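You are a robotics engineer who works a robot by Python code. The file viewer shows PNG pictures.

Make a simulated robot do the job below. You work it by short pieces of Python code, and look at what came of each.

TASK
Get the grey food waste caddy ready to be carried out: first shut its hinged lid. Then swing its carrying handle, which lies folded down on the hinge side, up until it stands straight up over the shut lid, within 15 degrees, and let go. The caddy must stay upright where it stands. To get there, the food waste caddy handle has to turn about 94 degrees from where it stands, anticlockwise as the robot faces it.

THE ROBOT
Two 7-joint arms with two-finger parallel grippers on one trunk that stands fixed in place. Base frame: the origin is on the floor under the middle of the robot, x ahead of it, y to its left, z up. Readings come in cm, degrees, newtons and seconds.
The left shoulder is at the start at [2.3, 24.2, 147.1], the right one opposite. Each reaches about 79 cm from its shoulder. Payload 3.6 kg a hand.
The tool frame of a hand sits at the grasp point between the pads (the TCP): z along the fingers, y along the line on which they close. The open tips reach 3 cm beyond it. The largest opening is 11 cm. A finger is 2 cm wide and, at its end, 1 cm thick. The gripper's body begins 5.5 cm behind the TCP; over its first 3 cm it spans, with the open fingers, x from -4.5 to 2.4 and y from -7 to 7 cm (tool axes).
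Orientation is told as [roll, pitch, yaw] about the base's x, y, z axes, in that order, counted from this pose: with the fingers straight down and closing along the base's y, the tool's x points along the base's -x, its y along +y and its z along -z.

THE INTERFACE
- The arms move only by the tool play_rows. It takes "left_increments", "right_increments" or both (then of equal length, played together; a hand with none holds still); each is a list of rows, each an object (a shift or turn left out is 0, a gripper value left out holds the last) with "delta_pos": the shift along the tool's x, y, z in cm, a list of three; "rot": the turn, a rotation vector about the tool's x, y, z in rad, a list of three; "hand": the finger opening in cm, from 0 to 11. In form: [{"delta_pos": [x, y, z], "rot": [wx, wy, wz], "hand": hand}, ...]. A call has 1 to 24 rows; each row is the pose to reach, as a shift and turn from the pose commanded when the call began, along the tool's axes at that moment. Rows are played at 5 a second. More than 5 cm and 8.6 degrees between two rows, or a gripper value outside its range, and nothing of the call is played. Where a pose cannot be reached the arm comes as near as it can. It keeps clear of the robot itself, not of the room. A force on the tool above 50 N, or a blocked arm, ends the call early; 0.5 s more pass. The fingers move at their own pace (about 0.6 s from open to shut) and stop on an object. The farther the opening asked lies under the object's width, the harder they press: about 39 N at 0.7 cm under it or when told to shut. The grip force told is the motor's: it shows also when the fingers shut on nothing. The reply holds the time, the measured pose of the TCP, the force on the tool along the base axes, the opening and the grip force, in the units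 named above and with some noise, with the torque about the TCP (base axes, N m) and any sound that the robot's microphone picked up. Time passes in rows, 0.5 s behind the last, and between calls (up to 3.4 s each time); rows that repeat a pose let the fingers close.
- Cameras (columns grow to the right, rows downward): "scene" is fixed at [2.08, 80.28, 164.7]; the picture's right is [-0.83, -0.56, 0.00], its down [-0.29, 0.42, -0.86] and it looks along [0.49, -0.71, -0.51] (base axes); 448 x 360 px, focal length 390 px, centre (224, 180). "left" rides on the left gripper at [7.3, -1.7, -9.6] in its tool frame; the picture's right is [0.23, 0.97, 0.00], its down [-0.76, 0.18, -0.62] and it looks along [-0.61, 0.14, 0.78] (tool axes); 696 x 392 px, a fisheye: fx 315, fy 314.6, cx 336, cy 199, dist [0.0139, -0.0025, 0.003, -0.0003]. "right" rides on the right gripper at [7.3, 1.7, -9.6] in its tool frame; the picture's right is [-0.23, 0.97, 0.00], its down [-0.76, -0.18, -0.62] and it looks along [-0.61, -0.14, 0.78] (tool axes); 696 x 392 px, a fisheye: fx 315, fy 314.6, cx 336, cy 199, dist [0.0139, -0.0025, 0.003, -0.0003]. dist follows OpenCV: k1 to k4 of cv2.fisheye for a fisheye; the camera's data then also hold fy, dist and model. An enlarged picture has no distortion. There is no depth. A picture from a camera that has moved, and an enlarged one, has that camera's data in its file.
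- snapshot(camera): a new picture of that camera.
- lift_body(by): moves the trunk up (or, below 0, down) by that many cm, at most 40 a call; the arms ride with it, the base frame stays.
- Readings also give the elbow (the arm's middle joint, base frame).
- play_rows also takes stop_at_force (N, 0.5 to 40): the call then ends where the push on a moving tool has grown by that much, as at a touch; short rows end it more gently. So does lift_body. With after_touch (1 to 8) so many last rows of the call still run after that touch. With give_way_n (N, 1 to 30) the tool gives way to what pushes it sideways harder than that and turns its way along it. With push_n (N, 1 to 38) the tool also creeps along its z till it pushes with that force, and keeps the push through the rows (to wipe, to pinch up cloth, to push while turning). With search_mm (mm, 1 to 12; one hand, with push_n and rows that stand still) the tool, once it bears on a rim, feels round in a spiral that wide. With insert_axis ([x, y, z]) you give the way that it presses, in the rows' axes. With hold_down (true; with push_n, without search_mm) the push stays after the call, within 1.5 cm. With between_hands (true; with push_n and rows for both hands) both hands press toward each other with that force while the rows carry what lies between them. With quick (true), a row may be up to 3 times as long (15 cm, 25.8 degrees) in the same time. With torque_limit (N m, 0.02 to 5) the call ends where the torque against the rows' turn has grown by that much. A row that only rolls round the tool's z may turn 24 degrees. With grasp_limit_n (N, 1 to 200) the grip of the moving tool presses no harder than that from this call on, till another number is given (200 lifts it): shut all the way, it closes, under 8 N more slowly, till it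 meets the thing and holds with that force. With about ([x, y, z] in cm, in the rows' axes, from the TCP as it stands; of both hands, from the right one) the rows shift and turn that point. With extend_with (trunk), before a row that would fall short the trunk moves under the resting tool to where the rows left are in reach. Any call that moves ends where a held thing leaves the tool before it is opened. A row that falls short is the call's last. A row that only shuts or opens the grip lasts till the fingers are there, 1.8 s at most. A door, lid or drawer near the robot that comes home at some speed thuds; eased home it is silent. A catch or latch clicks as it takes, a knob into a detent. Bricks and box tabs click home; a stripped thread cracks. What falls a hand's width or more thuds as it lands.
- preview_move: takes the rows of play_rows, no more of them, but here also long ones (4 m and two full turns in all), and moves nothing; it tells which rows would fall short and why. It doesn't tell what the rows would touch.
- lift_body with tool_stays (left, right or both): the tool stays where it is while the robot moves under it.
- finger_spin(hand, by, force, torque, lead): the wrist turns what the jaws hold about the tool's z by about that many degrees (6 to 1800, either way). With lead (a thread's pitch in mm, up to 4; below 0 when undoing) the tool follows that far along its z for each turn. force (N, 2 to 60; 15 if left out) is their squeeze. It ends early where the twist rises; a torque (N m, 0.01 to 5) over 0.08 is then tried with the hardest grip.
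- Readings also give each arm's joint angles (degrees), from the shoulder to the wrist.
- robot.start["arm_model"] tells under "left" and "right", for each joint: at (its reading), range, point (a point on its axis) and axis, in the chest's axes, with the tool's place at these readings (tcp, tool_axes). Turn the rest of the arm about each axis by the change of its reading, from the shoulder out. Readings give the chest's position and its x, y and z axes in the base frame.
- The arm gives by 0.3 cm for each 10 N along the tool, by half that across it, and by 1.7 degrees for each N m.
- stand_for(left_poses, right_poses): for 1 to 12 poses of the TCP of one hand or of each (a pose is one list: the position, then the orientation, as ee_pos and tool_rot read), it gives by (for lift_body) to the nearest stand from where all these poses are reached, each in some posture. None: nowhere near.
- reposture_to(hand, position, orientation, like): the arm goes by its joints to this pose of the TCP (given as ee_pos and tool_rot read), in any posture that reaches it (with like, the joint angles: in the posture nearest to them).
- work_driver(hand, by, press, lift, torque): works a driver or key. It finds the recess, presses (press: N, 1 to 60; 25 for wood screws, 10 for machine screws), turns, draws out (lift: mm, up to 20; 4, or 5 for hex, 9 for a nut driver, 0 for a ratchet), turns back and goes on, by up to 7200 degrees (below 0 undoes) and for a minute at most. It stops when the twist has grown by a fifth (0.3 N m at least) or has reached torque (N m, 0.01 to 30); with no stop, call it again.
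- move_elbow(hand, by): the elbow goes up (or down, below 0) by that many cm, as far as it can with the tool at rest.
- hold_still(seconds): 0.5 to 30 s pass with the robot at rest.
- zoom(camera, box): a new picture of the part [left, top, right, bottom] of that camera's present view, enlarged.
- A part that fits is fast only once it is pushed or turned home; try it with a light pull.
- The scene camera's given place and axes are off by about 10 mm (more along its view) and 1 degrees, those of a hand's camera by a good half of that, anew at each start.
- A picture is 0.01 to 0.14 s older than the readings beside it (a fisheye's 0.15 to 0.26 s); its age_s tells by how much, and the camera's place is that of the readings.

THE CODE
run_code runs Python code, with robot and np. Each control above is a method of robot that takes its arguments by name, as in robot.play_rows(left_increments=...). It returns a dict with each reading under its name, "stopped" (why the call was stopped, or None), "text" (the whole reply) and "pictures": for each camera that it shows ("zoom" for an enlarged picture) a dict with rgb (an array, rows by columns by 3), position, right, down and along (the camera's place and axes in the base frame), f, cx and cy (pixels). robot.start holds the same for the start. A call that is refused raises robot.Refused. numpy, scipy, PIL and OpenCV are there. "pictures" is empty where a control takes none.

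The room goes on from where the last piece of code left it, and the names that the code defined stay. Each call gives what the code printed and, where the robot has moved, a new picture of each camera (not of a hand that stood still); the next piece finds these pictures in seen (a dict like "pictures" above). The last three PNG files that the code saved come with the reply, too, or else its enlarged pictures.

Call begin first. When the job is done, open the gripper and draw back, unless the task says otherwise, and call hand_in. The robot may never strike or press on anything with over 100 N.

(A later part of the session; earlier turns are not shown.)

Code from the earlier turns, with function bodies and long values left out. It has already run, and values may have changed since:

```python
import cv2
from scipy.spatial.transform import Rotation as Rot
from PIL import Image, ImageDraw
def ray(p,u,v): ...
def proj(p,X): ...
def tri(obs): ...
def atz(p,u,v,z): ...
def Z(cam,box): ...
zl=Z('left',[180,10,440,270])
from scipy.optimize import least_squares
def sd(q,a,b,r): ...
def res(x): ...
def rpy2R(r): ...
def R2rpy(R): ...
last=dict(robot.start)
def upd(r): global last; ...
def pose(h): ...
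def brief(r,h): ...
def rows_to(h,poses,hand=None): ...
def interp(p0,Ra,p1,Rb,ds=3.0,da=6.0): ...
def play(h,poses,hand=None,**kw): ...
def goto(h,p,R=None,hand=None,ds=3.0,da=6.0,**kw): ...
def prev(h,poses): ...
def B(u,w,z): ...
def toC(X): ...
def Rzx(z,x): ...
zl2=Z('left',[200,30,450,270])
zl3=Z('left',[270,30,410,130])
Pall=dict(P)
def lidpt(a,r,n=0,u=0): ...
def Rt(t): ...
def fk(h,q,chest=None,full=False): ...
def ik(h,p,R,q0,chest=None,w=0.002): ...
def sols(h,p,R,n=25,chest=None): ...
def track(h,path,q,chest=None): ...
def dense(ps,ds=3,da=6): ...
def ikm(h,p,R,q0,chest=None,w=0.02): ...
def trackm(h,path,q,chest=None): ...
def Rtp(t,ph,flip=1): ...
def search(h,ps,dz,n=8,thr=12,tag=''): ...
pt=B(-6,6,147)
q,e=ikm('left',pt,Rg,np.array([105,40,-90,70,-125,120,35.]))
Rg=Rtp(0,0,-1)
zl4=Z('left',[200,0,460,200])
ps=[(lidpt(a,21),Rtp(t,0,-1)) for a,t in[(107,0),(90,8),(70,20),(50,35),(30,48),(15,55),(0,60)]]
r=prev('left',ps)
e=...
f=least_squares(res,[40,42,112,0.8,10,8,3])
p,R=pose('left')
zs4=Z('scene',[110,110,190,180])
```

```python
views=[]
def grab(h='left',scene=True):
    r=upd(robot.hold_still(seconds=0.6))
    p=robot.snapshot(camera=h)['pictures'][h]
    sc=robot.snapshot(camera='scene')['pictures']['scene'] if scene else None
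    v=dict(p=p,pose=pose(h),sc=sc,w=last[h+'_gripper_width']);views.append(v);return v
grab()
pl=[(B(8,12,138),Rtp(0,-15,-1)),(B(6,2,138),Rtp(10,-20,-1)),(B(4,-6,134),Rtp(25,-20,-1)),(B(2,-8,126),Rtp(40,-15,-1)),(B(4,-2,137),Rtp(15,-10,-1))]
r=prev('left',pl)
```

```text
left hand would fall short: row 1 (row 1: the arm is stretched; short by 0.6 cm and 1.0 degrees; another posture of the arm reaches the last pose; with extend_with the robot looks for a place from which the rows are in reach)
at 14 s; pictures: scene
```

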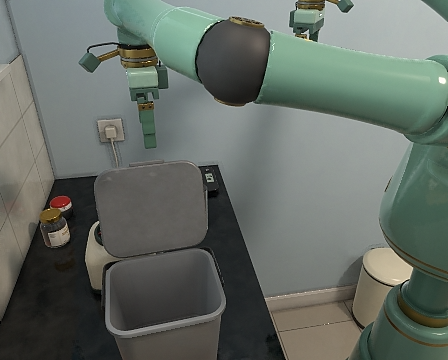

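```python
pl=[(B(8,12,139),Rtp(0,18,-1)),(B(10,2,138),Rtp(5,20,-1)),(B(8,-8,132),Rtp(25,15,-1)),(B(8,-8,124),Rtp(35,10,-1)),(B(8,-4,137),Rtp(15,5,-1))]
r=prev('left',pl)
if 'every row' in r['text']:
    for i,(p,R) in enumerate(pl):
        r=goto('left',p,R)
        if r['stopped']:break
        grab();print(last['left_joint angles'])
im=np.vstack([np.hstack([views[i]['p']['rgb'],views[i+1]['p']['rgb']]) for i in range(0,len(views)-1,2)])
Image.fromarray(im).save('m.png')
```

```text
every row is in reach
left t 15.5 pos [55.59, 41.39, 139.18] rot [0.0, 17.8, -130.8] F [0.3, -0.5, 0.2] T [-0.02, -0.01, -0.03] w 10.99 gf 0.0 stop None
[111.1, 47.5, -105.0, 71.2, -128.6, 108.1, 36.6]
left t 17.4 pos [49.65, 48.64, 137.96] rot [5.1, 20.0, -128.7] F [-0.2, 0.8, 0.0] T [-0.03, 0.01, 0.04] w 10.99 gf 0.0 stop None
[112.6, 67.0, -103.7, 87.6, -131.2, 103.3, 37.8]
left t 19.4 pos [40.88, 54.0, 132.01] rot [26.0, 13.5, -124.3] F [0.4, 0.3, -0.2] T [0.04, 0.0, -0.01] w 10.99 gf 0.0 stop None
[104.6, 94.4, -99.6, 100.2, -110.8, 77.3, 36.6]
left t 21.1 pos [40.5, 54.27, 124.04] rot [35.2, 8.5, -124.7] F [-0.2, -0.2, 0.4] T [0.05, 0.01, 0.0] w 10.99 gf 0.0 stop None
[97.7, 95.6, -109.9, 94.9, -86.7, 52.7, 28.8]
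left t 23.2 pos [43.53, 51.46, 136.7] rot [15.4, 5.0, -129.4] F [0.4, -0.6, 0.2] T [0.01, 0.0, -0.02] w 10.99 gf 0.1 stop None
[106.5, 80.3, -94.6, 88.3, -116.1, 103.3, 25.9]
at 24 s; pictures: scene, left, m.png
```

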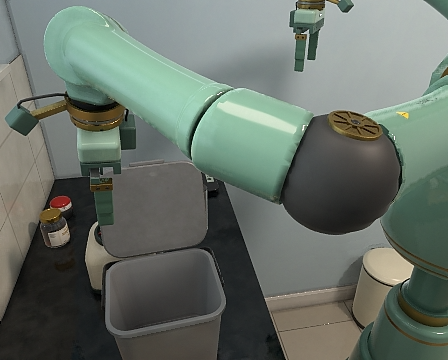

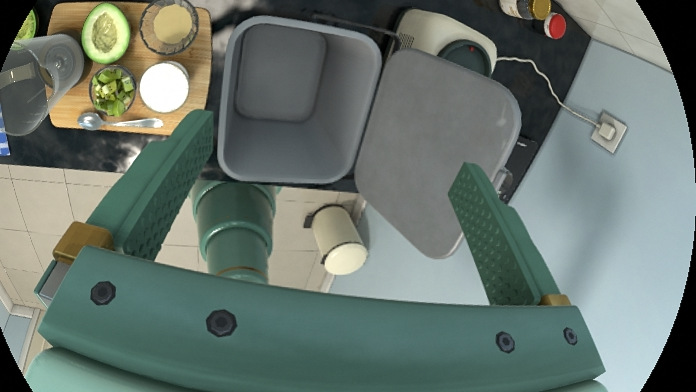

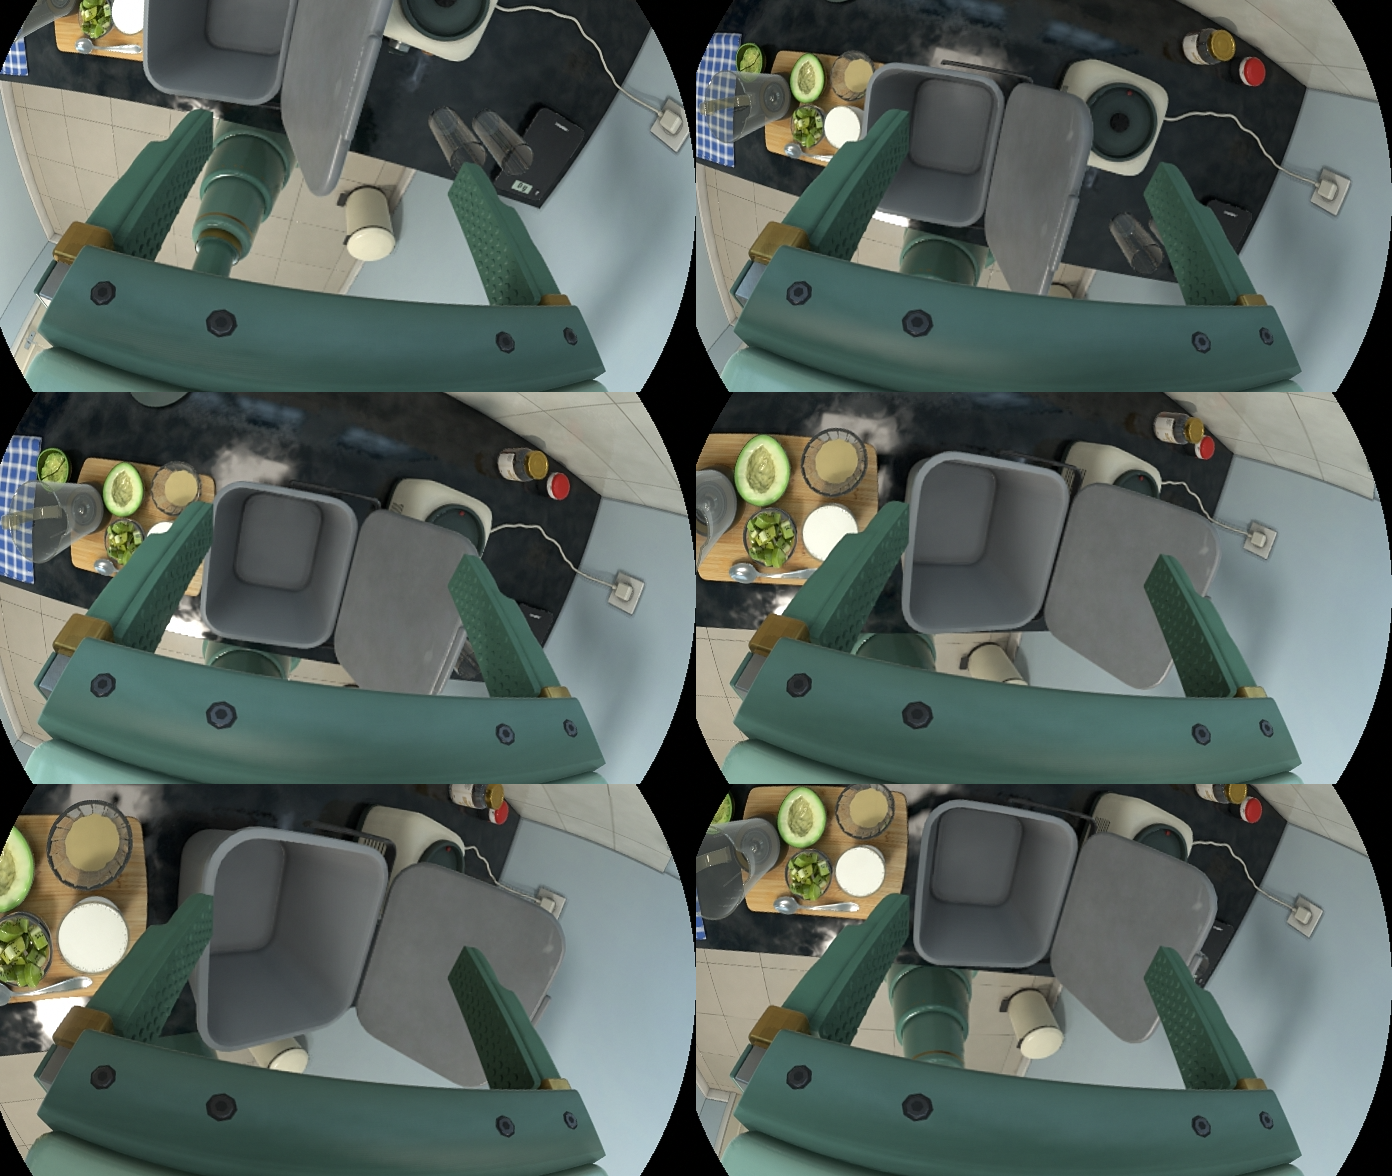

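```python
mask=np.full((392,696),255,np.uint8)
cv2.fillPoly(mask,[np.array([(0,392),(0,280),(45,215),(85,205),(140,135),(190,100),(222,105),(222,150),(165,255),(330,283),(480,295),(440,195),(462,152),(488,162),(528,205),(565,285),(696,300),(696,392)])],0)
yy,xx=np.mgrid[:392,:696];mask[np.hypot(xx-336,yy-199)>345]=0
sift=cv2.SIFT_create(contrastThreshold=0.02)
L=[robot.start['pictures']['left']]+[v['p'] for v in views]
Lp=[(np.array(robot.start['left_ee_pos']),rpy2R(robot.start['left_tool_rot']))]+[v['pose'] for v in views]
kd=[]
for p in L:
    g=cv2.cvtColor(p['rgb'],cv2.COLOR_RGB2GRAY);g=cv2.resize(g,None,fx=2,fy=2,interpolation=cv2.INTER_CUBIC)
    k,d=sift.detectAndCompute(g,cv2.resize(mask,None,fx=2,fy=2));kd.append((np.array([a.pt for a in k])/2-0.25+0.5,d))
bf=cv2.BFMatcher();M=[]
for i in range(len(L)):
    for j in range(i+1,len(L)):
        n=0
        for a,b in bf.knnMatch(kd[i][1],kd[j][1],k=2):
            if a.distance<0.7*b.distance:
                u=kd[i][0][a.queryIdx];v=kd[j][0][a.trainIdx]
                X,e=tri([(L[i],*u),(L[j],*v)])
                dd=np.linalg.norm(X-L[i]['position'])
                if max(e)<0.02*dd and 12<dd<250 and (X-L[i]['position'])@ray(L[i],*u)[1]>0: M.append((i,j,u,v));n+=1
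        print(i,j,n,end=' | ')
print(len(M))
def camR(p): return np.c_[p['right'],p['down'],p['along']]
def corr(p,x):
    q=dict(p);R=camR(p);q['position']=np.array(p['position'])+R@x[:3];R2=R@Rot.from_rotvec(np.radians(x[3:6])).as_matrix()
    q['right'],q['down'],q['along']=R2.T;return q
Mr=[(i,j,camR(L[i]).T@ray(L[i],*u)[1],camR(L[j]).T@ray(L[j],*v)[1]) for i,j,u,v in M]
I=np.array([m[0] for m in Mr]);J=np.array([m[1] for m in Mr]);DA=np.array([m[2] for m in Mr]);DB=np.array([m[3] for m in Mr])
def epi(x):
    Q=[corr(p,x[:6]+np.r_[0,0,0,x[6+3*k:9+3*k]]) for k,p in enumerate(L)];Rs=np.array([camR(q) for q in Q]);O=np.array([q['position'] for q in Q])
    a=np.einsum('nij,nj->ni',Rs[I],DA);b=np.einsum('nij,nj->ni',Rs[J],DB);t=O[J]-O[I];t/=np.linalg.norm(t,axis=1)[:,None]
    e=np.einsum('ni,ni->n',np.cross(a,b),t)/np.sqrt((np.cross(t,a)**2).sum(1)+(np.cross(t,b)**2).sum(1))
    return e*315/0.7
f=least_squares(lambda x:np.r_[epi(x),x[:6]/0.6,x[6:]/0.08],np.zeros(6+3*len(L)),loss='soft_l1')
print(f.x[:6],np.median(abs(epi(f.x*0))),np.median(abs(epi(f.x))),np.sqrt(np.diag(np.linalg.inv(f.jac.T@f.jac)))[:6]);xe=f.x
```

```text
0 1 14 | 0 2 11 | 0 3 9 | 0 4 12 | 0 5 5 | 0 6 12 | 1 2 100 | 1 3 27 | 1 4 13 | 1 5 4 | 1 6 37 | 2 3 192 | 2 4 56 | 2 5 22 | 2 6 80 | 3 4 96 | 3 5 26 | 3 6 130 | 4 5 129 | 4 6 174 | 5 6 75 | 1224
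[-0.17 -0.21  0.67 -0.86 -0.15  0.43] 1.2335928877246003 0.2862534640850959 [0.08 0.12 0.16 0.11 0.09 0.11]
at 24 s; pictures: none, as the robot has not moved
```

```python
XL=xe[:6]
Rtool_cam=Lp[1][1].T@camR(L[1])
def fixL(p):
    # apply the mount correction to any (also enlarged) left picture; needs the parent's axes
    Rp=p.get('parentR',camR(p));q=dict(p)
    q['position']=np.array(p['position'])+Rp@XL[:3]
    D=Rp@Rot.from_rotvec(np.radians(XL[3:6])).as_matrix()@Rp.T
    q['right'],q['down'],q['along']=(D@camR(p)).T;return q
zl['parentR']=camR(L[0]);zl2['parentR']=zl3['parentR']=rpy2R([0.2,0.1,49.6])@Rtool_cam;zl4['parentR']=rpy2R([-0.2,-0.2,-130.8])@Rtool_cam
a,b,c=fixL(zl),fixL(zl2),fixL(zl4);LV=[fixL(p) for p in L]
for n,o in {'tabnear':[(a,191,554),(b,95,466),(c,400,477)],'tabfar':[(a,272,617),(b,95,586),(c,468,226)],'pivot':[(a,345,158),(b,498,166)],'corner':[(a,222,268),(b,281,118)],'farpivot':[(LV[2],247,62),(LV[3],289,90),(LV[6],312,15)]}.items():
    X,e=tri(o);print(n,X,toC(X),e)
P={'l':(a,Pall['l'][1]),'l2':(b,Pall['l2'][1]),'l4':(c,Pall['l4'][1]),'v5':(LV[5],[(255,42),(320,50),(370,62),(388,90),(358,200),(345,230),(290,252),(225,266),(200,245),(197,215),(212,90),(228,55)]),'v4':(LV[4],[(255,59),(310,65),(355,76),(370,100),(345,210),(325,234),(235,241),(207,215),(212,100),(225,70)])}
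f=least_squares(res,[40,42,112,0.8,10,8,3]);print(f.x,np.degrees(f.x[3]),np.std(f.fun),toC(f.x[:3]));rim=f.x
p,R=Lp[1];print(proj(LV[1],[p+R@[a_,b_,3] for a_ in(-1,1) for b_ in (-5.5,5.5)]))
def rr(cx,cy,z,yaw,a,b,r):
    o=[]
    for sx,sy,a0 in((1,1,0),(-1,1,90),(-1,-1,180),(1,-1,270)):
        for t in np.radians(np.linspace(a0,a0+90,7)): o.append((sx*(a-r)+r*np.cos(t),sy*(b-r)+r*np.sin(t)))
    o.append(o[0]);o=np.array(o);o=np.vstack([np.linspace(p,q,4) for p,q in zip(o[:-1],o[1:])])
    c,s=np.cos(yaw),np.sin(yaw);return np.c_[cx+c*o[:,0]-s*o[:,1],cy+s*o[:,0]+c*o[:,1],np.full(len(o),z)]
def over(p,lines,sc=1):
    im=cv2.resize(p['rgb'],None,fx=sc,fy=sc,interpolation=cv2.INTER_CUBIC).copy()
    for l in lines: cv2.polylines(im,[(proj(p,l)*sc).round().astype(np.int32)],False,(255,0,0),1)
    return im
ims=[over(LV[i],[rr(*rim)]) for i in(0,2,3,4,5,6)]
Image.fromarray(np.vstack([np.hstack(ims[i:i+2]) for i in(0,2,4)])).save('m.png')
```

```text
tabnear [ 52.67  30.25 127.33] [ -2.31  16.63 127.33] [0.16, 0.14, 0.08]
tabfar [ 57.06  35.34 127.32] [  4.41  16.65 127.32] [0.23, 0.11, 0.14]
pivot [ 34.97  34.46 105.25] [-10.63   0.45 105.25] [0.05, 0.05]
corner [ 44.54  26.6  105.  ] [-10.38  12.84 105.  ] [0.03, 0.03]
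farpivot [ 50.16  52.14 105.93] [ 12.68   0.48 105.93] [0.09, 0.27, 0.21]
[ 42.67  43.33 108.7    0.85  10.89   9.57   4.19] 48.971125808236614 0.19910137999289884 [  1.11   0.53 108.7 ]
[[218.61 152.4 ]
 [443.16 193.37]
 [219.62 112.9 ]
 [459.91 160.76]]
at 24 s; pictures: m.png
```

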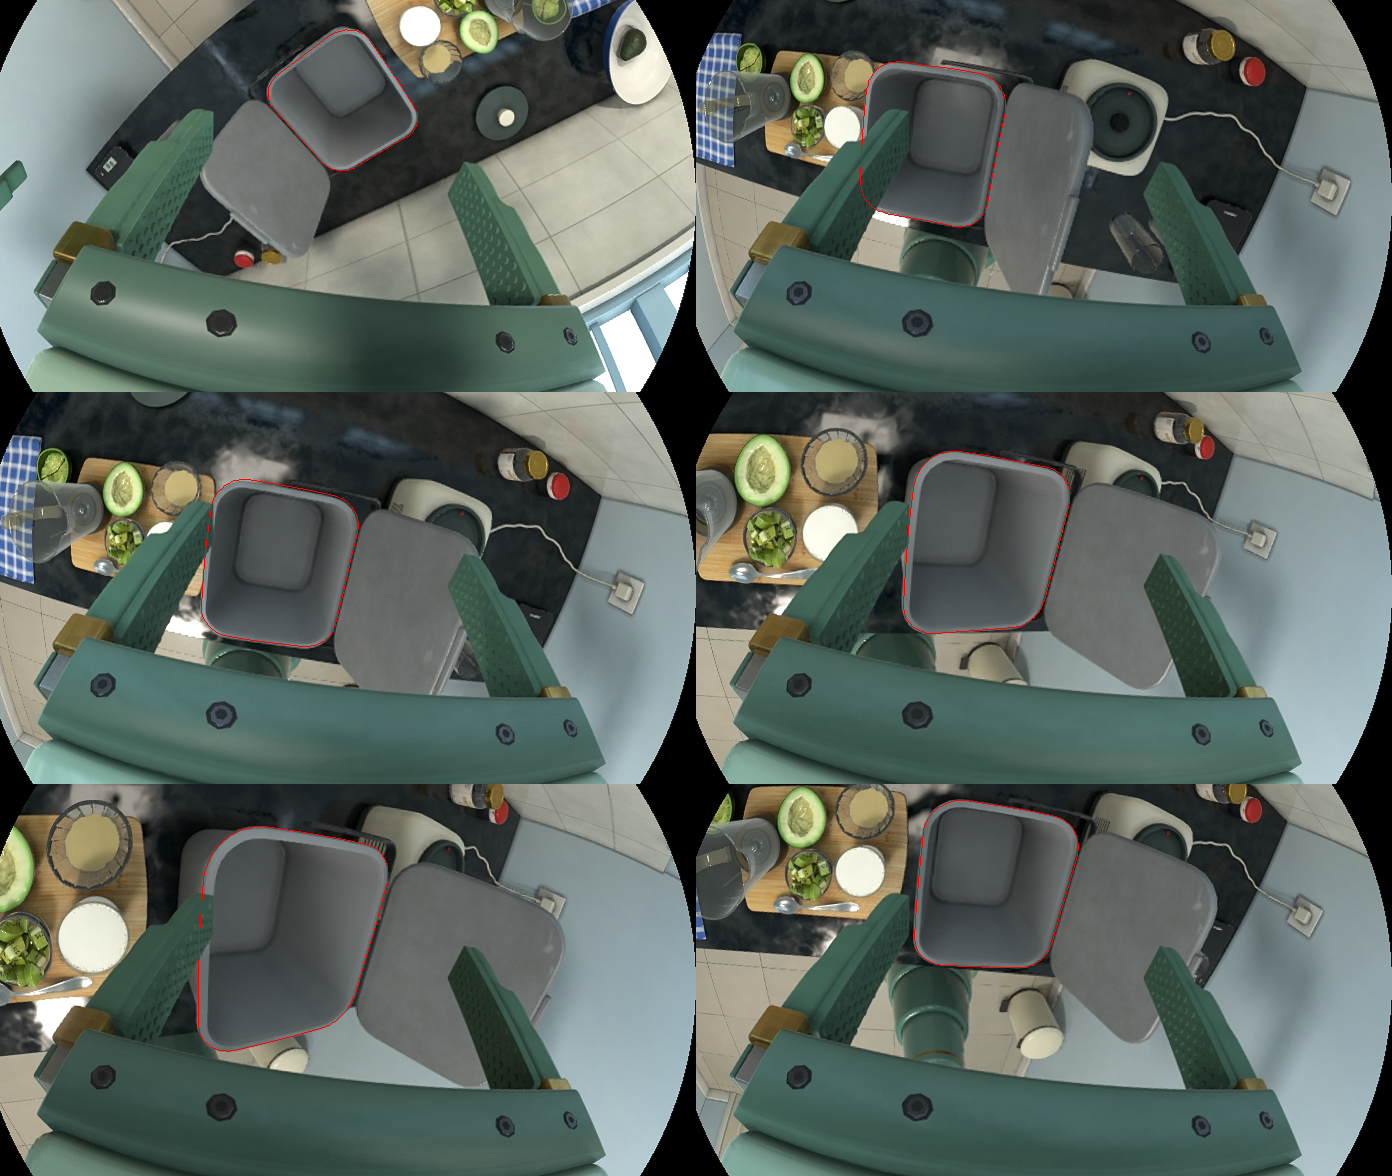

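```python
C=np.array([42.65,43.3,0]);ya=np.radians(49.1)
U=np.array([np.cos(ya),np.sin(ya),0]);W=np.array([np.sin(ya),-np.cos(ya),0])
H=np.array([9.6,108.7])
print(toC([54.86,32.8,127.33]),toC(lidpt(107.5,19.7,0.6)))
Rg=Rtp(-3,0,-1)
r=goto('left',B(0,15.9,137),Rg,hand=4.0)
r=goto('left',B(0,15.7,132),Rg,hand=4.0)
v=grab()
def ZL(box):
    p=Z('left',box);p['parentR']=camR(robot.snapshot(camera='left')['pictures']['left']);return fixL(p)
z=ZL([240,20,440,220])
```

```text
[  0.06  16.1  127.33] [  0.    16.1  127.31]
left t 25.9 pos [54.83, 32.98, 137.08] rot [-3.2, 0.0, -131.0] F [-0.5, 0.0, 0.6] T [0.0, 0.02, 0.01] w 4.0 gf 0.0 stop None
left t 26.8 pos [54.69, 33.16, 132.0] rot [-3.2, -0.2, -130.8] F [-1.2, 0.5, -0.2] T [0.03, 0.01, 0.0] w 4.0 gf 0.1 stop None
at 27 s; pictures: scene, left, 064_zoom.png
```

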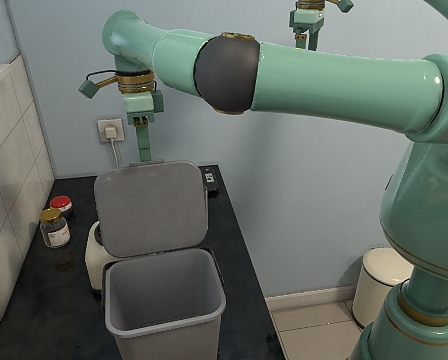

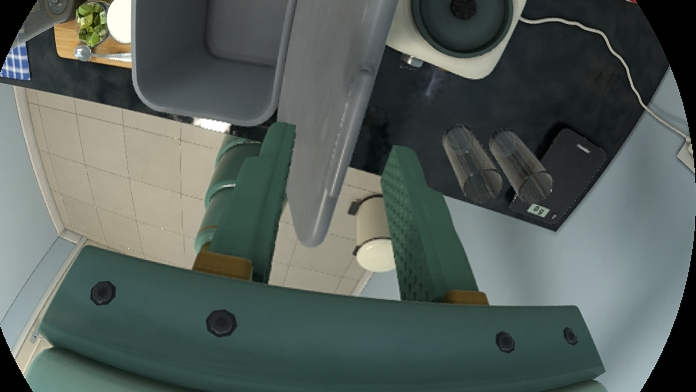

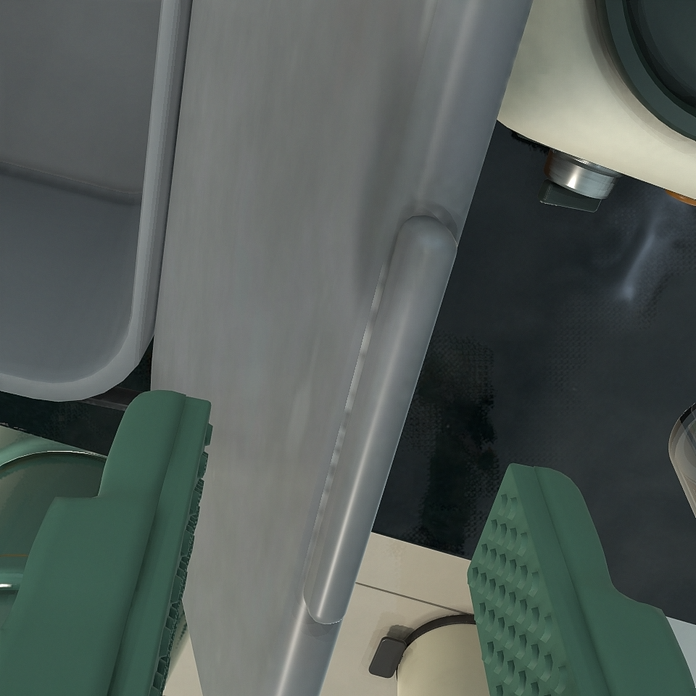

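```python
def tilt(a): return float(np.interp(a,[0,15,30,50,70,90,107.5],[55,53,47,36,22,8,-3]))
def lp(a,r=19.7,n=0.6): return (lidpt(a,r,n),Rtp(tilt(a),0,-1))
r=goto('left',lidpt(107.5,19.7,0.4),Rg,ds=1,stop_at_force=5)
if not r['stopped']:
    r=play('left',[lp(a) for a in np.arange(105,74,-2.5)],stop_at_force=5)
v=grab();print(last['left_force'],last['left_joint angles'])
```

```text
left t 29.8 pos [54.61, 32.78, 127.38] rot [-2.8, 0.0, -130.8] F [0.9, 0.1, -0.6] T [0.02, 0.0, 0.01] w 4.0 gf 0.2 stop None
left t 34.5 pos [46.34, 40.02, 127.78] rot [18.5, 0.1, -130.8] F [-0.6, -0.3, 0.5] T [0.0, 0.01, 0.0] w 4.0 gf 0.0 stop None
[-0.5, 0.7, 0.1] [87.6, 72.5, -89.1, 96.7, -109.7, 83.8, 48.3]
at 35 s; pictures: scene, left
```

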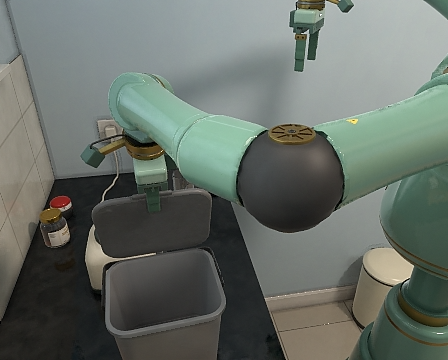

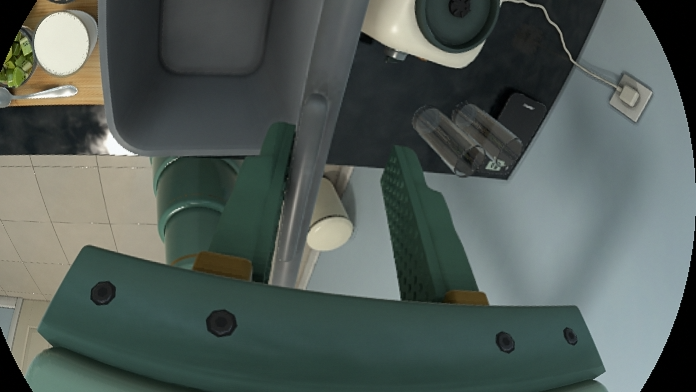

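```python
ps=[lp(a) for a in np.arange(72.5,24,-2.5)]
r=prev('left',ps)
if 'every row' in r['text']:
    r=play('left',ps,stop_at_force=5)
v=grab();print(last['left_force'],last['left_joint angles'],last['left_elbow'])
z=ZL([170,20,430,280])
Image.fromarray(over(z,[rr(*rim),np.array([lidpt(20.5,20,0.3,u) for u in(-3.4,3.4)])])).save('m.png')
```

```text
every row is in reach
left t 42.4 pos [36.81, 48.43, 117.36] rot [49.0, -0.2, -130.9] F [0.3, 0.6, -0.4] T [-0.03, -0.04, -0.03] w 4.0 gf 0.5 stop None
[-0.5, 0.7, 0.0] [72.8, 95.1, -106.3, 95.8, -36.2, 37.4, -9.8] [2.3, 55.5, 145.91]
at 43 s; pictures: scene, left, m.png
```

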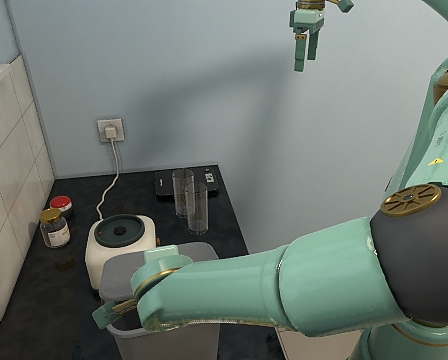

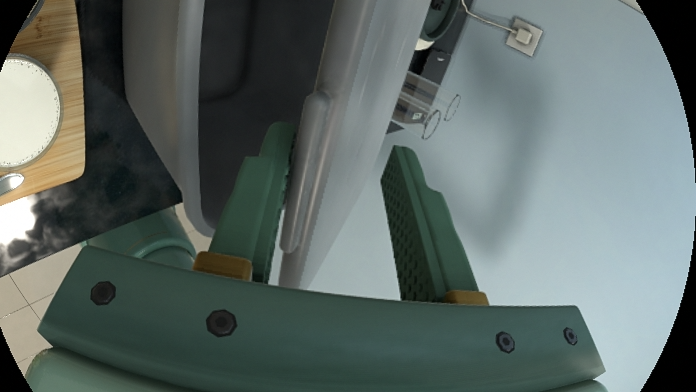

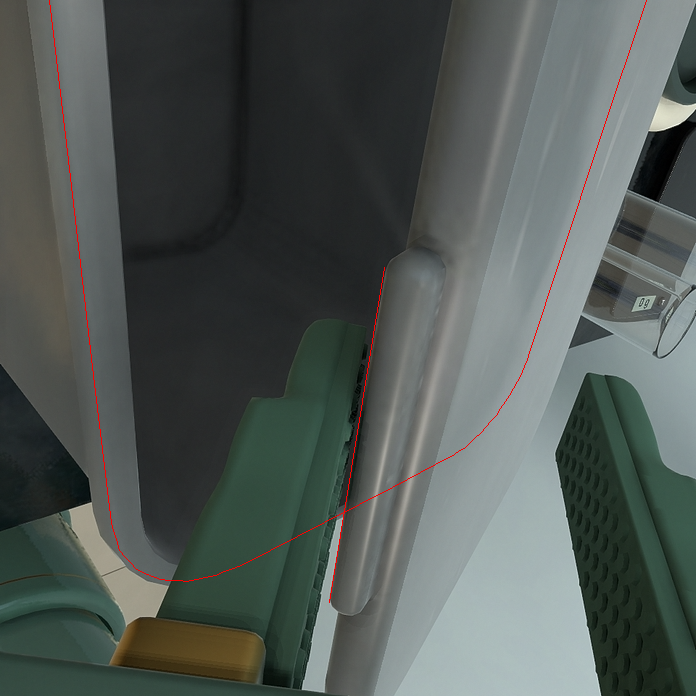

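```python
p,R=pose('left')
print('tool y in caddy frame',R[:,1]@W,R[2,1])
def atu(pc,u_,v_,u):
    o,d=ray(pc,u_,v_);return o+d*(u-(o-C)@U)/(d@U)
for (u_,v_),u in(((418,270),3.2),((348,598),-3.2)):
    X=atu(z,u_,v_,u);q=toC(X);print(q,'tool',R.T@(X-p),'r',np.hypot(q[1]-H[0],q[2]-H[1]),np.degrees(np.arctan2(q[2]-H[1],H[0]-q[1])))
X=atu(z,366,326,1.0);print('finger tip',toC(X),R.T@(X-p))
for u_,v_ in((104,0),(120,300),(135,480)):print('inner',toC(atz(z,u_,v_,108.7)))
for u_,v_ in((58,0),(85,300),(110,500)):print('outer',toC(atz(z,u_,v_,108.7)))
```

```text
tool y in caddy frame 0.6560590289905075 0.7546992348505818
[  3.2   -8.25 115.93] tool [ 3.16 -1.37  0.59] r 19.255490498216073 22.04178527156611
[ -3.2   -8.79 116.24] tool [-3.24 -1.51 -0.01] r 19.88077558639019 22.294707980767743
finger tip [  1.    -6.92 113.91] [ 0.97 -2.03  2.92]
inner [  4.77  -8.68 108.7 ]
inner [ -0.55  -8.85 108.7 ]
inner [ -5.52  -8.86 108.7 ]
outer [  4.7   -9.43 108.7 ]
outer [ -0.41  -9.57 108.7 ]
outer [ -5.86  -9.54 108.7 ]
at 43 s; pictures: none, as the robot has not moved
```

```python
def fromT(w,zz,t,op=4.0):
    R=Rtp(t,0,-1);return (B(0,w,zz)-3*R[:,2]+op/2*R[:,1],R)
def Ts(a,s,t):
    q=toC(lidpt(a,19.9,0.2));tt=np.radians(t);return fromT(q[1]+s*np.sin(tt),q[2]-s*np.cos(tt),t)
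ps=[Ts(a,s,t) for a,s,t in[(19,2.6,50),(17,2.3,51),(15,2.0,52),(13,1.7,53),(11,1.4,54),(9,1.15,55),(7.5,1.0,55),(6,0.9,55)]]
print([toC(p) for p,R in ps],toC(pose('left')[0]))
r=play('left',ps,stop_at_force=4)
v=grab()
z=ZL([200,60,400,260])
```

```text
[array([ -0.  ,  -8.17, 117.16]), array([  0.  ,  -8.66, 116.7 ]), array([  0.  ,  -9.13, 116.24]), array([  0.  ,  -9.58, 115.75]), array([ -0.  , -10.02, 115.25]), array([  0.  , -10.39, 114.71]), array([ -0.  , -10.59, 114.28]), array([ -0.  , -10.74, 113.82])] [  0.05  -7.79 117.36]
left t 45.3 pos [34.5, 50.44, 114.12] rot [55.0, 0.0, -131.0] F [-0.6, 0.5, -1.1] T [0.04, 0.02, -0.01] w 4.0 gf 0.1 stop None
at 46 s; pictures: scene, left, 085_zoom.png
```

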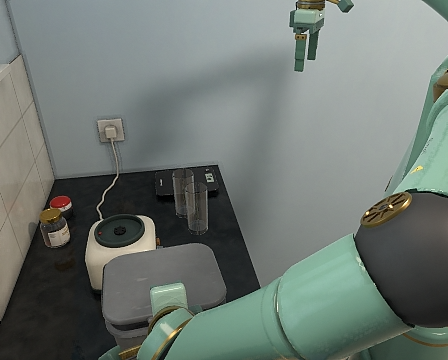

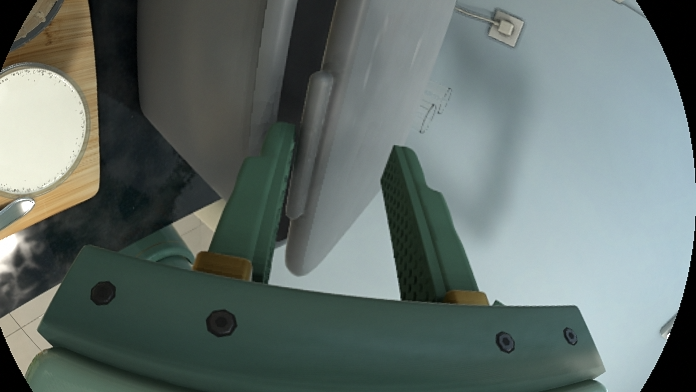

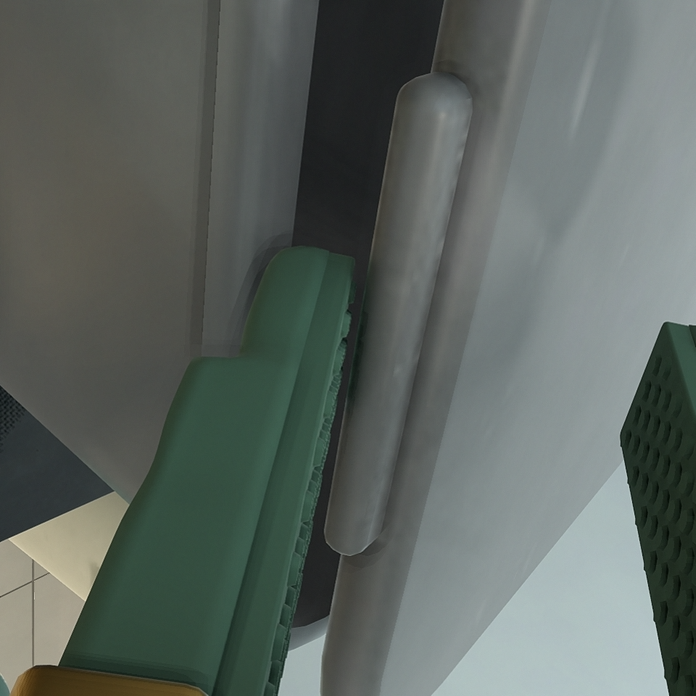

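```python
p,R=pose('left');T=p+3*R[:,2]-2*R[:,1];print('T',toC(T))
for (u_,v_),u in(((436,108),3.0),((352,532),-3.0)):
    X=atu(z,u_,v_,u);q=toC(X);print(q,'tool',R.T@(X-p),'r',np.hypot(q[1]-H[0],q[2]-H[1]))
ps=[fromT(w,zz,55) for w,zz in[(-9.55,110.3),(-9.65,110.0),(-9.75,109.7),(-9.8,109.45),(-9.85,109.2),(-9.88,109.0),(-9.9,108.8),(-9.9,108.6),(-9.92,108.4),(-9.95,108.2),(-10.0,108.0)]]
r=play('left',ps,stop_at_force=4)
v=grab()
z=ZL([200,60,400,260])
```

```text
T [  0.05  -9.54 110.78]
[  3.    -8.95 110.97] tool [ 2.95 -1.5   3.36] r 18.69197296574381
[ -3.   -10.06 111.65] tool [-3.05 -1.59  2.08] r 19.878352610625956
left t 48.7 pos [34.06, 50.81, 111.27] rot [55.5, 0.4, -131.0] F [0.1, -0.3, -0.5] T [-0.01, -0.04, 0.0] w 4.0 gf 0.2 stop None
at 49 s; pictures: scene, left, 092_zoom.png
```

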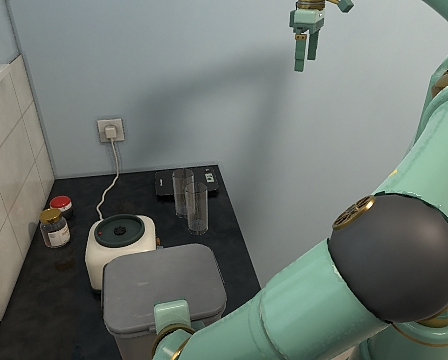

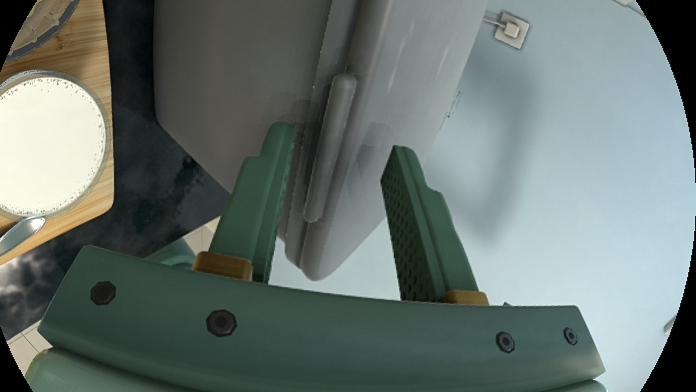

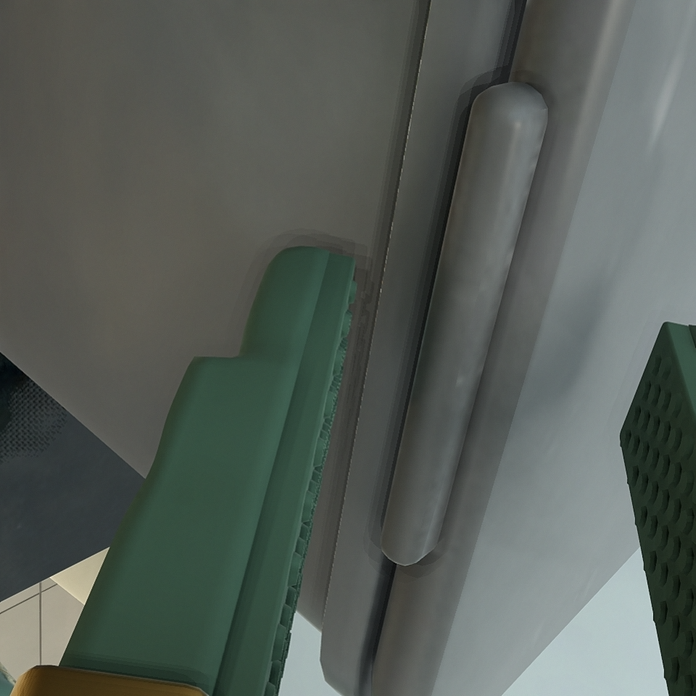

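```python
print(r['text'])
p,R=pose('left')
r=goto('left',p-4*R[:,2],R,ds=1.0)
v=grab();z1=ZL([150,0,450,300])
r=goto('left',B(0,-12,122),Rtp(40,0,-1),ds=2.0)
r=goto('left',B(0,-7,120),Rtp(15,0,-1),ds=2.0,hand=0)
v=grab()
zs5=Z('scene',[80,220,250,360])
```

```text
t: 48.7
left_ee_pos: [34.06, 50.81, 111.27]
left_tool_rot: [55.5, 0.4, -131.0]
left_force: [0.1, -0.3, -0.5]
left_torque: [-0.01, -0.04, 0.0]
left_gripper_width: 4.0
left_finger_force: 0.2
left_joint angles: [69.6, 89.0, -121.2, 83.8, 1.9, 45.5, -54.0]
left_elbow: [4.5, 55.55, 144.5]
right_ee_pos: [42.0, -12.06, 141.76]
right_tool_rot: [0.0, 0.2, 10.0]
right_force: [0.2, 0.4, 0.2]
right_torque: [0.01, 0.0, 0.0]
right_gripper_width: 11.02
right_finger_force: 0.0
right_joint angles: [118.5, 29.9, -101.3, 98.1, -101.0, 109.4, -159.5]
right_elbow: [27.48, -37.44, 159.58]
left joints allow a turn about the tool's z of: [110.0, -220.0]
trunk travel left (down, up): [-58.4, 17.9]
chest position: [0.29, 0.03, 146.89]
chest axes: [[1.0, 0.0, -0.0095], [0.0, 1.0, -0.0002], [0.0095, 0.0002, 1.0]]
left t 50.6 pos [31.44, 52.92, 113.55] rot [55.6, 0.4, -130.9] F [-0.8, -0.2, -0.2] T [-0.03, -0.03, 0.02] w 4.0 gf 0.0 stop None
left t 52.6 pos [33.72, 51.08, 121.91] rot [39.9, 0.3, -130.8] F [-0.3, 0.9, -0.5] T [0.01, -0.01, 0.03] w 4.0 gf 0.0 stop None
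left t 53.9 pos [37.57, 47.91, 120.02] rot [14.9, 0.0, -130.7] F [-0.6, -0.5, 0.2] T [0.0, 0.0, -0.05] w 0.0 gf 30.5 stop None
at 55 s; pictures: scene, left, 099_zoom.png, 106_zoom.png
```

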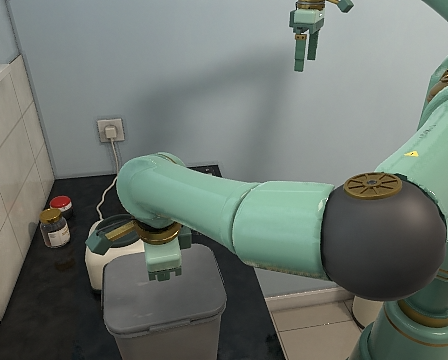

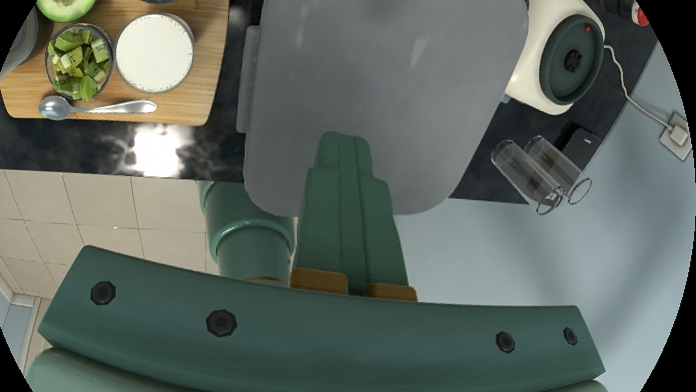

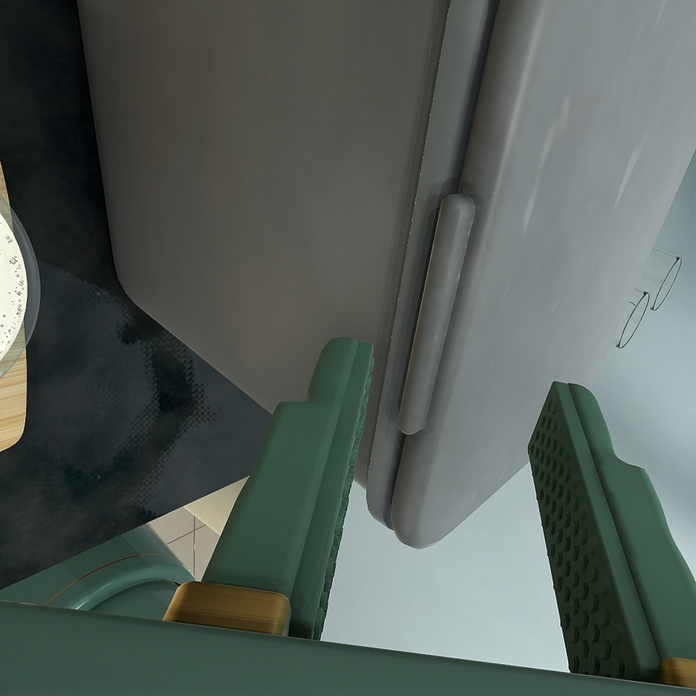

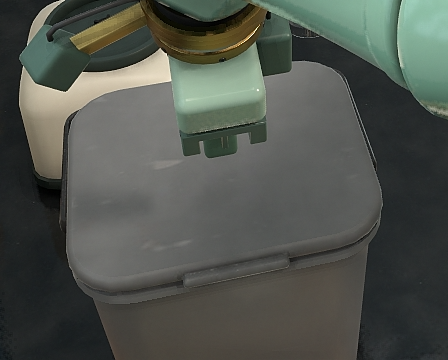

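```python
Rg=Rtp(10,0,-1)
tip=lambda w,zz: B(0,w,zz)-3*Rg[:,2]
r=goto('left',tip(-5.5,112),Rg,ds=2.0)
r=goto('left',tip(-5.5,109.2),Rg,ds=0.15,stop_at_force=8)
p,R=pose('left');print(toC(p+3*R[:,2]))
r=upd(robot.hold_still(seconds=0.6));brief(r,'left')
r=goto('left',tip(-5.5,118),Rg,ds=1.5)
zs6=Z('scene',[80,220,250,360])
```

```text
left t 55.5 pos [38.04, 47.24, 114.98] rot [10.2, -0.6, -130.8] F [-0.9, -0.4, -0.2] T [0.0, 0.02, -0.03] w 0.0 gf 30.2 stop None
left t 59.4 pos [37.95, 47.15, 113.3] rot [9.8, 0.1, -130.8] F [-0.7, 0.8, 2.9] T [0.02, 0.03, 0.02] w 0.0 gf 30.3 stop stopped in row 17 (left hand): the force on the tool changed by as much as was asked; the commanded pose now lies on the row's line, as far along as the tool got
[ -0.16  -5.56 110.34]
left t 60.0 pos [37.94, 47.15, 113.29] rot [9.8, 0.1, -130.8] F [-0.1, -1.0, 3.8] T [-0.04, 0.06, 0.0] w 0.0 gf 31.0 stop None
left t 61.7 pos [38.13, 47.44, 120.86] rot [9.8, 0.1, -131.2] F [-0.7, 0.3, 0.0] T [0.05, -0.02, 0.0] w 0.0 gf 30.5 stop None
at 62 s; pictures: scene, left, 112_zoom.png
```

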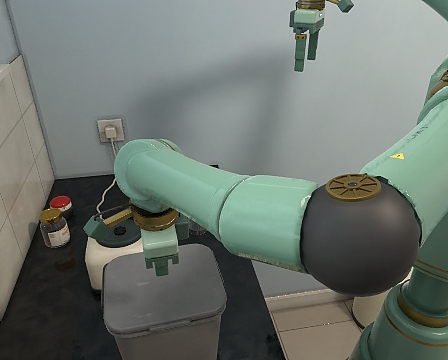

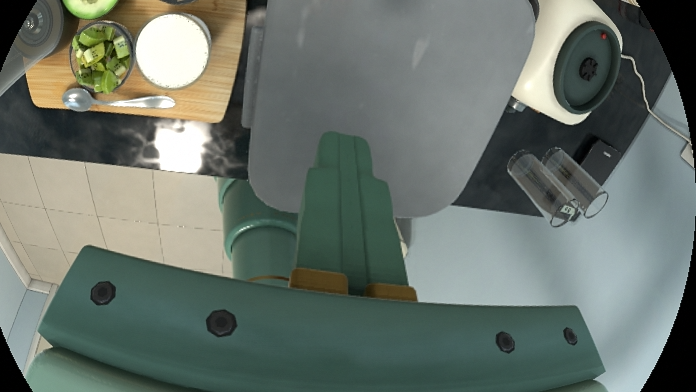

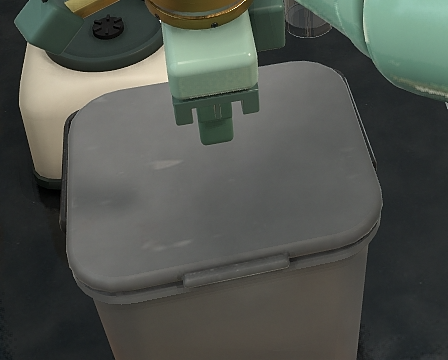

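```python
r=goto('left',tip(5.5,114),Rg,ds=2.0)
r=goto('left',tip(5.5,111.6),Rg,ds=1.0)
r=goto('left',tip(5.5,109.2),Rg,ds=0.15,stop_at_force=8)
p,R=pose('left');print(toC(p+3*R[:,2]))
r=goto('left',tip(5.5,118),Rg,ds=1.5)
pl=[(B(4,15,121),Rtp(-5,15,-1))]
r=prev('left',pl)
if 'every row' in r['text']:
    goto('left',*pl[0],hand=9)
v1=grab();h1=ZL([190,0,490,260])
```

```text
left t 63.5 pos [46.28, 39.69, 117.18] rot [10.3, -0.2, -130.7] F [0.6, 0.4, -0.5] T [0.02, -0.02, -0.01] w 0.0 gf 30.4 stop None
left t 64.5 pos [46.67, 40.18, 114.41] rot [10.0, 0.0, -131.1] F [0.6, -0.5, -0.5] T [-0.03, 0.01, 0.0] w 0.0 gf 30.6 stop None
left t 67.5 pos [46.37, 40.17, 113.28] rot [10.2, 0.3, -131.1] F [-0.8, -0.3, 2.7] T [0.03, 0.05, 0.01] w 0.0 gf 30.2 stop stopped in row 12 (left hand): the force on the tool changed by as much as was asked; the commanded pose now lies on the row's line, as far along as the tool got
[  0.08   5.39 110.33]
left t 69.0 pos [46.51, 40.11, 120.92] rot [10.1, -0.1, -130.6] F [0.1, 0.7, 0.0] T [-0.02, 0.0, -0.02] w 0.0 gf 30.2 stop None
every row is in reach
left t 70.4 pos [56.61, 36.6, 120.87] rot [-5.4, 14.7, -132.5] F [-0.7, 0.1, -0.2] T [-0.02, -0.05, -0.02] w 8.99 gf 0.1 stop None
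at 71 s; pictures: scene, left, 123_zoom.png
```

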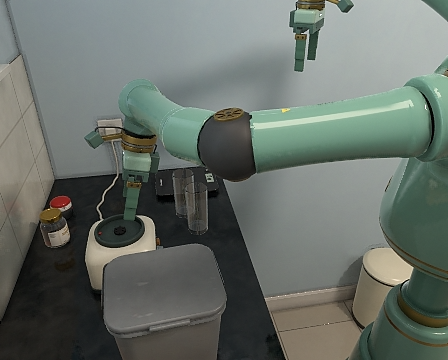

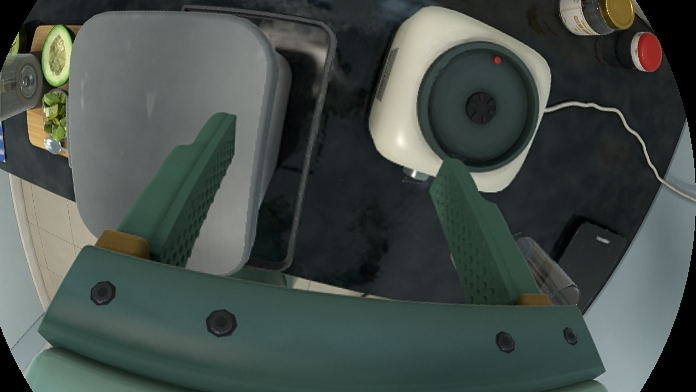

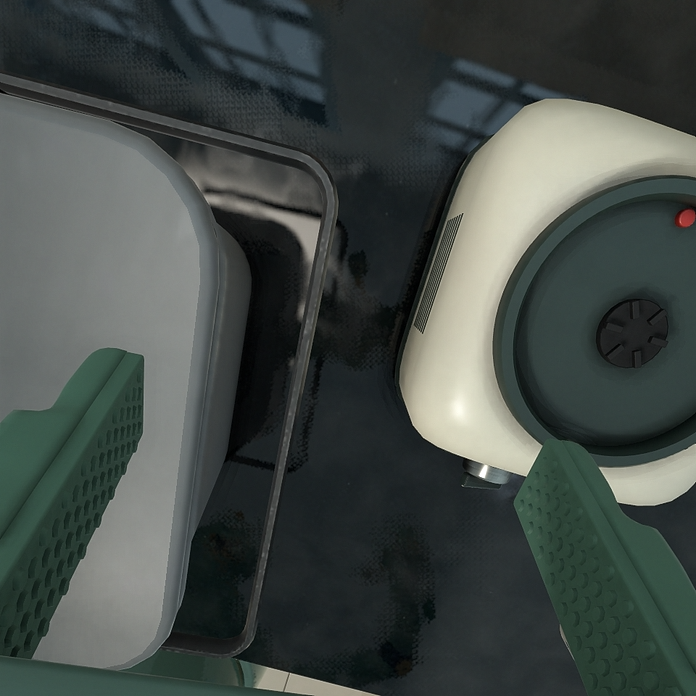

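```python
pl=[(B(2,21,119),Rtp(-12,5,-1))]
r=prev('left',pl)
if 'every row' in r['text']:
    goto('left',*pl[0],hand=11)
v2=grab();h2=ZL([170,0,470,260])
print(last['left_joint angles'])
```

```text
every row is in reach
left t 72.3 pos [60.02, 31.05, 118.9] rot [-12.0, 4.8, -132.0] F [-0.4, -0.7, -0.2] T [0.01, 0.0, 0.0] w 10.99 gf 0.0 stop None
[80.4, 9.3, -81.6, 13.6, -144.1, 107.2, 19.4]
at 73 s; pictures: scene, left, 131_zoom.png
```

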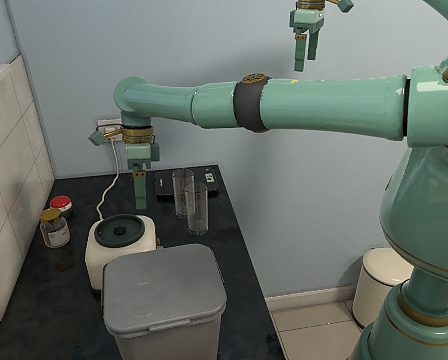

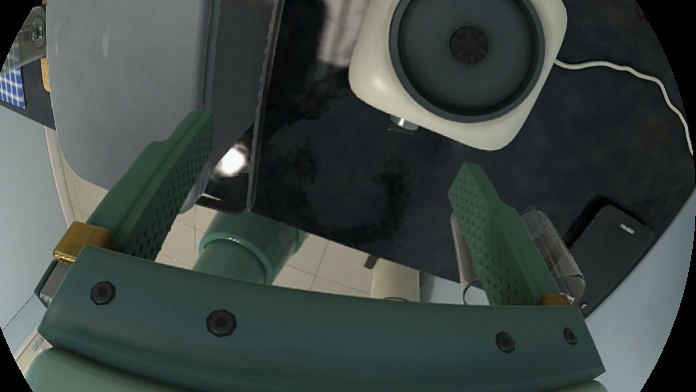

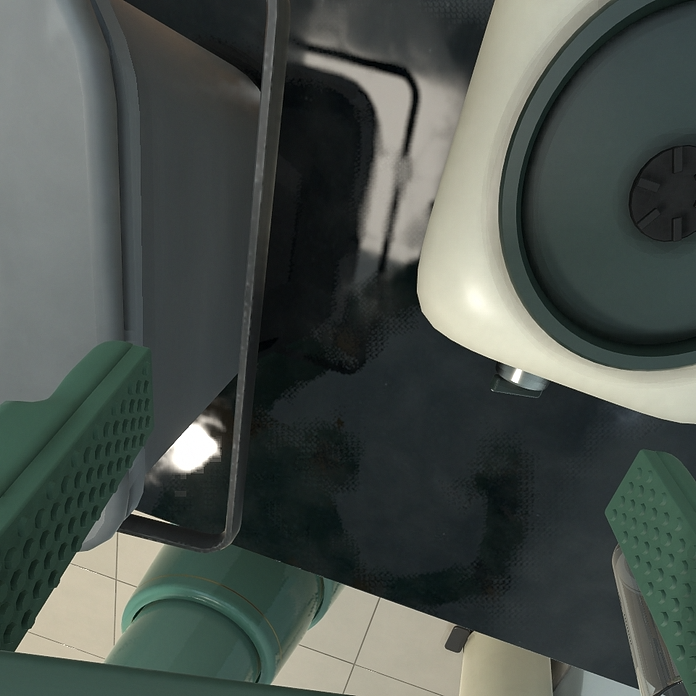

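```python
def line2(obs):
    A=[];b=[]
    for pc,pts in obs:
        for u_,v_ in pts:
            o,d=ray(pc,u_,v_);o=toC(o)[1:];d=np.array([d@W,d[2]]);d/=np.linalg.norm(d);n=np.array([-d[1],d[0]]);A.append(n);b.append(n@o)
    A=np.array(A);b=np.array(b);x=np.linalg.lstsq(A,b,rcond=None)[0];return x,A@x-b
x,e=line2([(h1,[(326,230),(306,335),(290,420),(257,600)]),(h2,[(270,30),(258,190),(243,350),(232,500)])]);print('bar top',x,e)
for pts in([(265,30),(253,190),(239,350)],[(276,30),(263,190),(247,350)]):
    print([toC(atz(h2,*q,x[1])) for q in pts])
for u_,v_ in[(289,30),(272,200),(257,360)]:
    o,d=ray(h2,u_,v_);t=(x[0]+0.2-(o-C)@W)/(d@W);print('low',toC(o+t*d))
X,e=tri([(h1,633,332),(h2,677,193)]);print('blender centre',toC(X),e)
X,e=tri([(h1,483,485),(h2,516,393)]);print('knob',toC(X),e)
print('blender side',[toC(atz(h1,*q,95)) for q in[(402,380),(420,270),(470,150)]])
X,e=tri([(h1,243,651),(h2,222,545)]);print('near corner',toC(X),e)
print('legs',toC(atz(h1,200,132,105.8)),toC(atz(h1,60,96,105.9)),toC(atz(h1,180,648,105.6)))
print('glass',[toC(atz(fixL(v2['p']),*q,102)) for q in[(487,295),(560,290)]])
```

```text
bar top [ 12.62 105.9 ] [-0.03  0.    0.02  0.01 -0.02 -0.04  0.05  0.02]
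[array([  9.83,  12.48, 105.9 ]), array([  5.3 ,  12.48, 105.9 ]), array([ -0.68,  12.4 , 105.9 ])]
[array([  9.9 ,  12.84, 105.9 ]), array([  5.39,  12.85, 105.9 ]), array([ -0.58,  12.74, 105.9 ])]
low [ 10.08  12.82 104.66]
low [  5.    12.82 104.79]
low [ -1.32  12.82 104.82]
blender centre [  8.46  27.17 103.25] [0.09, 0.09]
knob [-2.5  25.   96.05] [0.02, 0.02]
blender side [array([ 2.69, 18.34, 95.  ]), array([ 8.98, 17.76, 95.  ]), array([15.23, 18.8 , 95.  ])]
near corner [-11.03  12.37 106.2 ] [0.11, 0.11]
legs [ 11.71   7.32 105.8 ] [ 11.75   2.12 105.9 ] [-12.23   8.95 105.6 ]
glass [array([-16.81,  41.73, 102.  ]), array([-13.16,  51.56, 102.  ])]
at 73 s; pictures: none, as the robot has not moved
```

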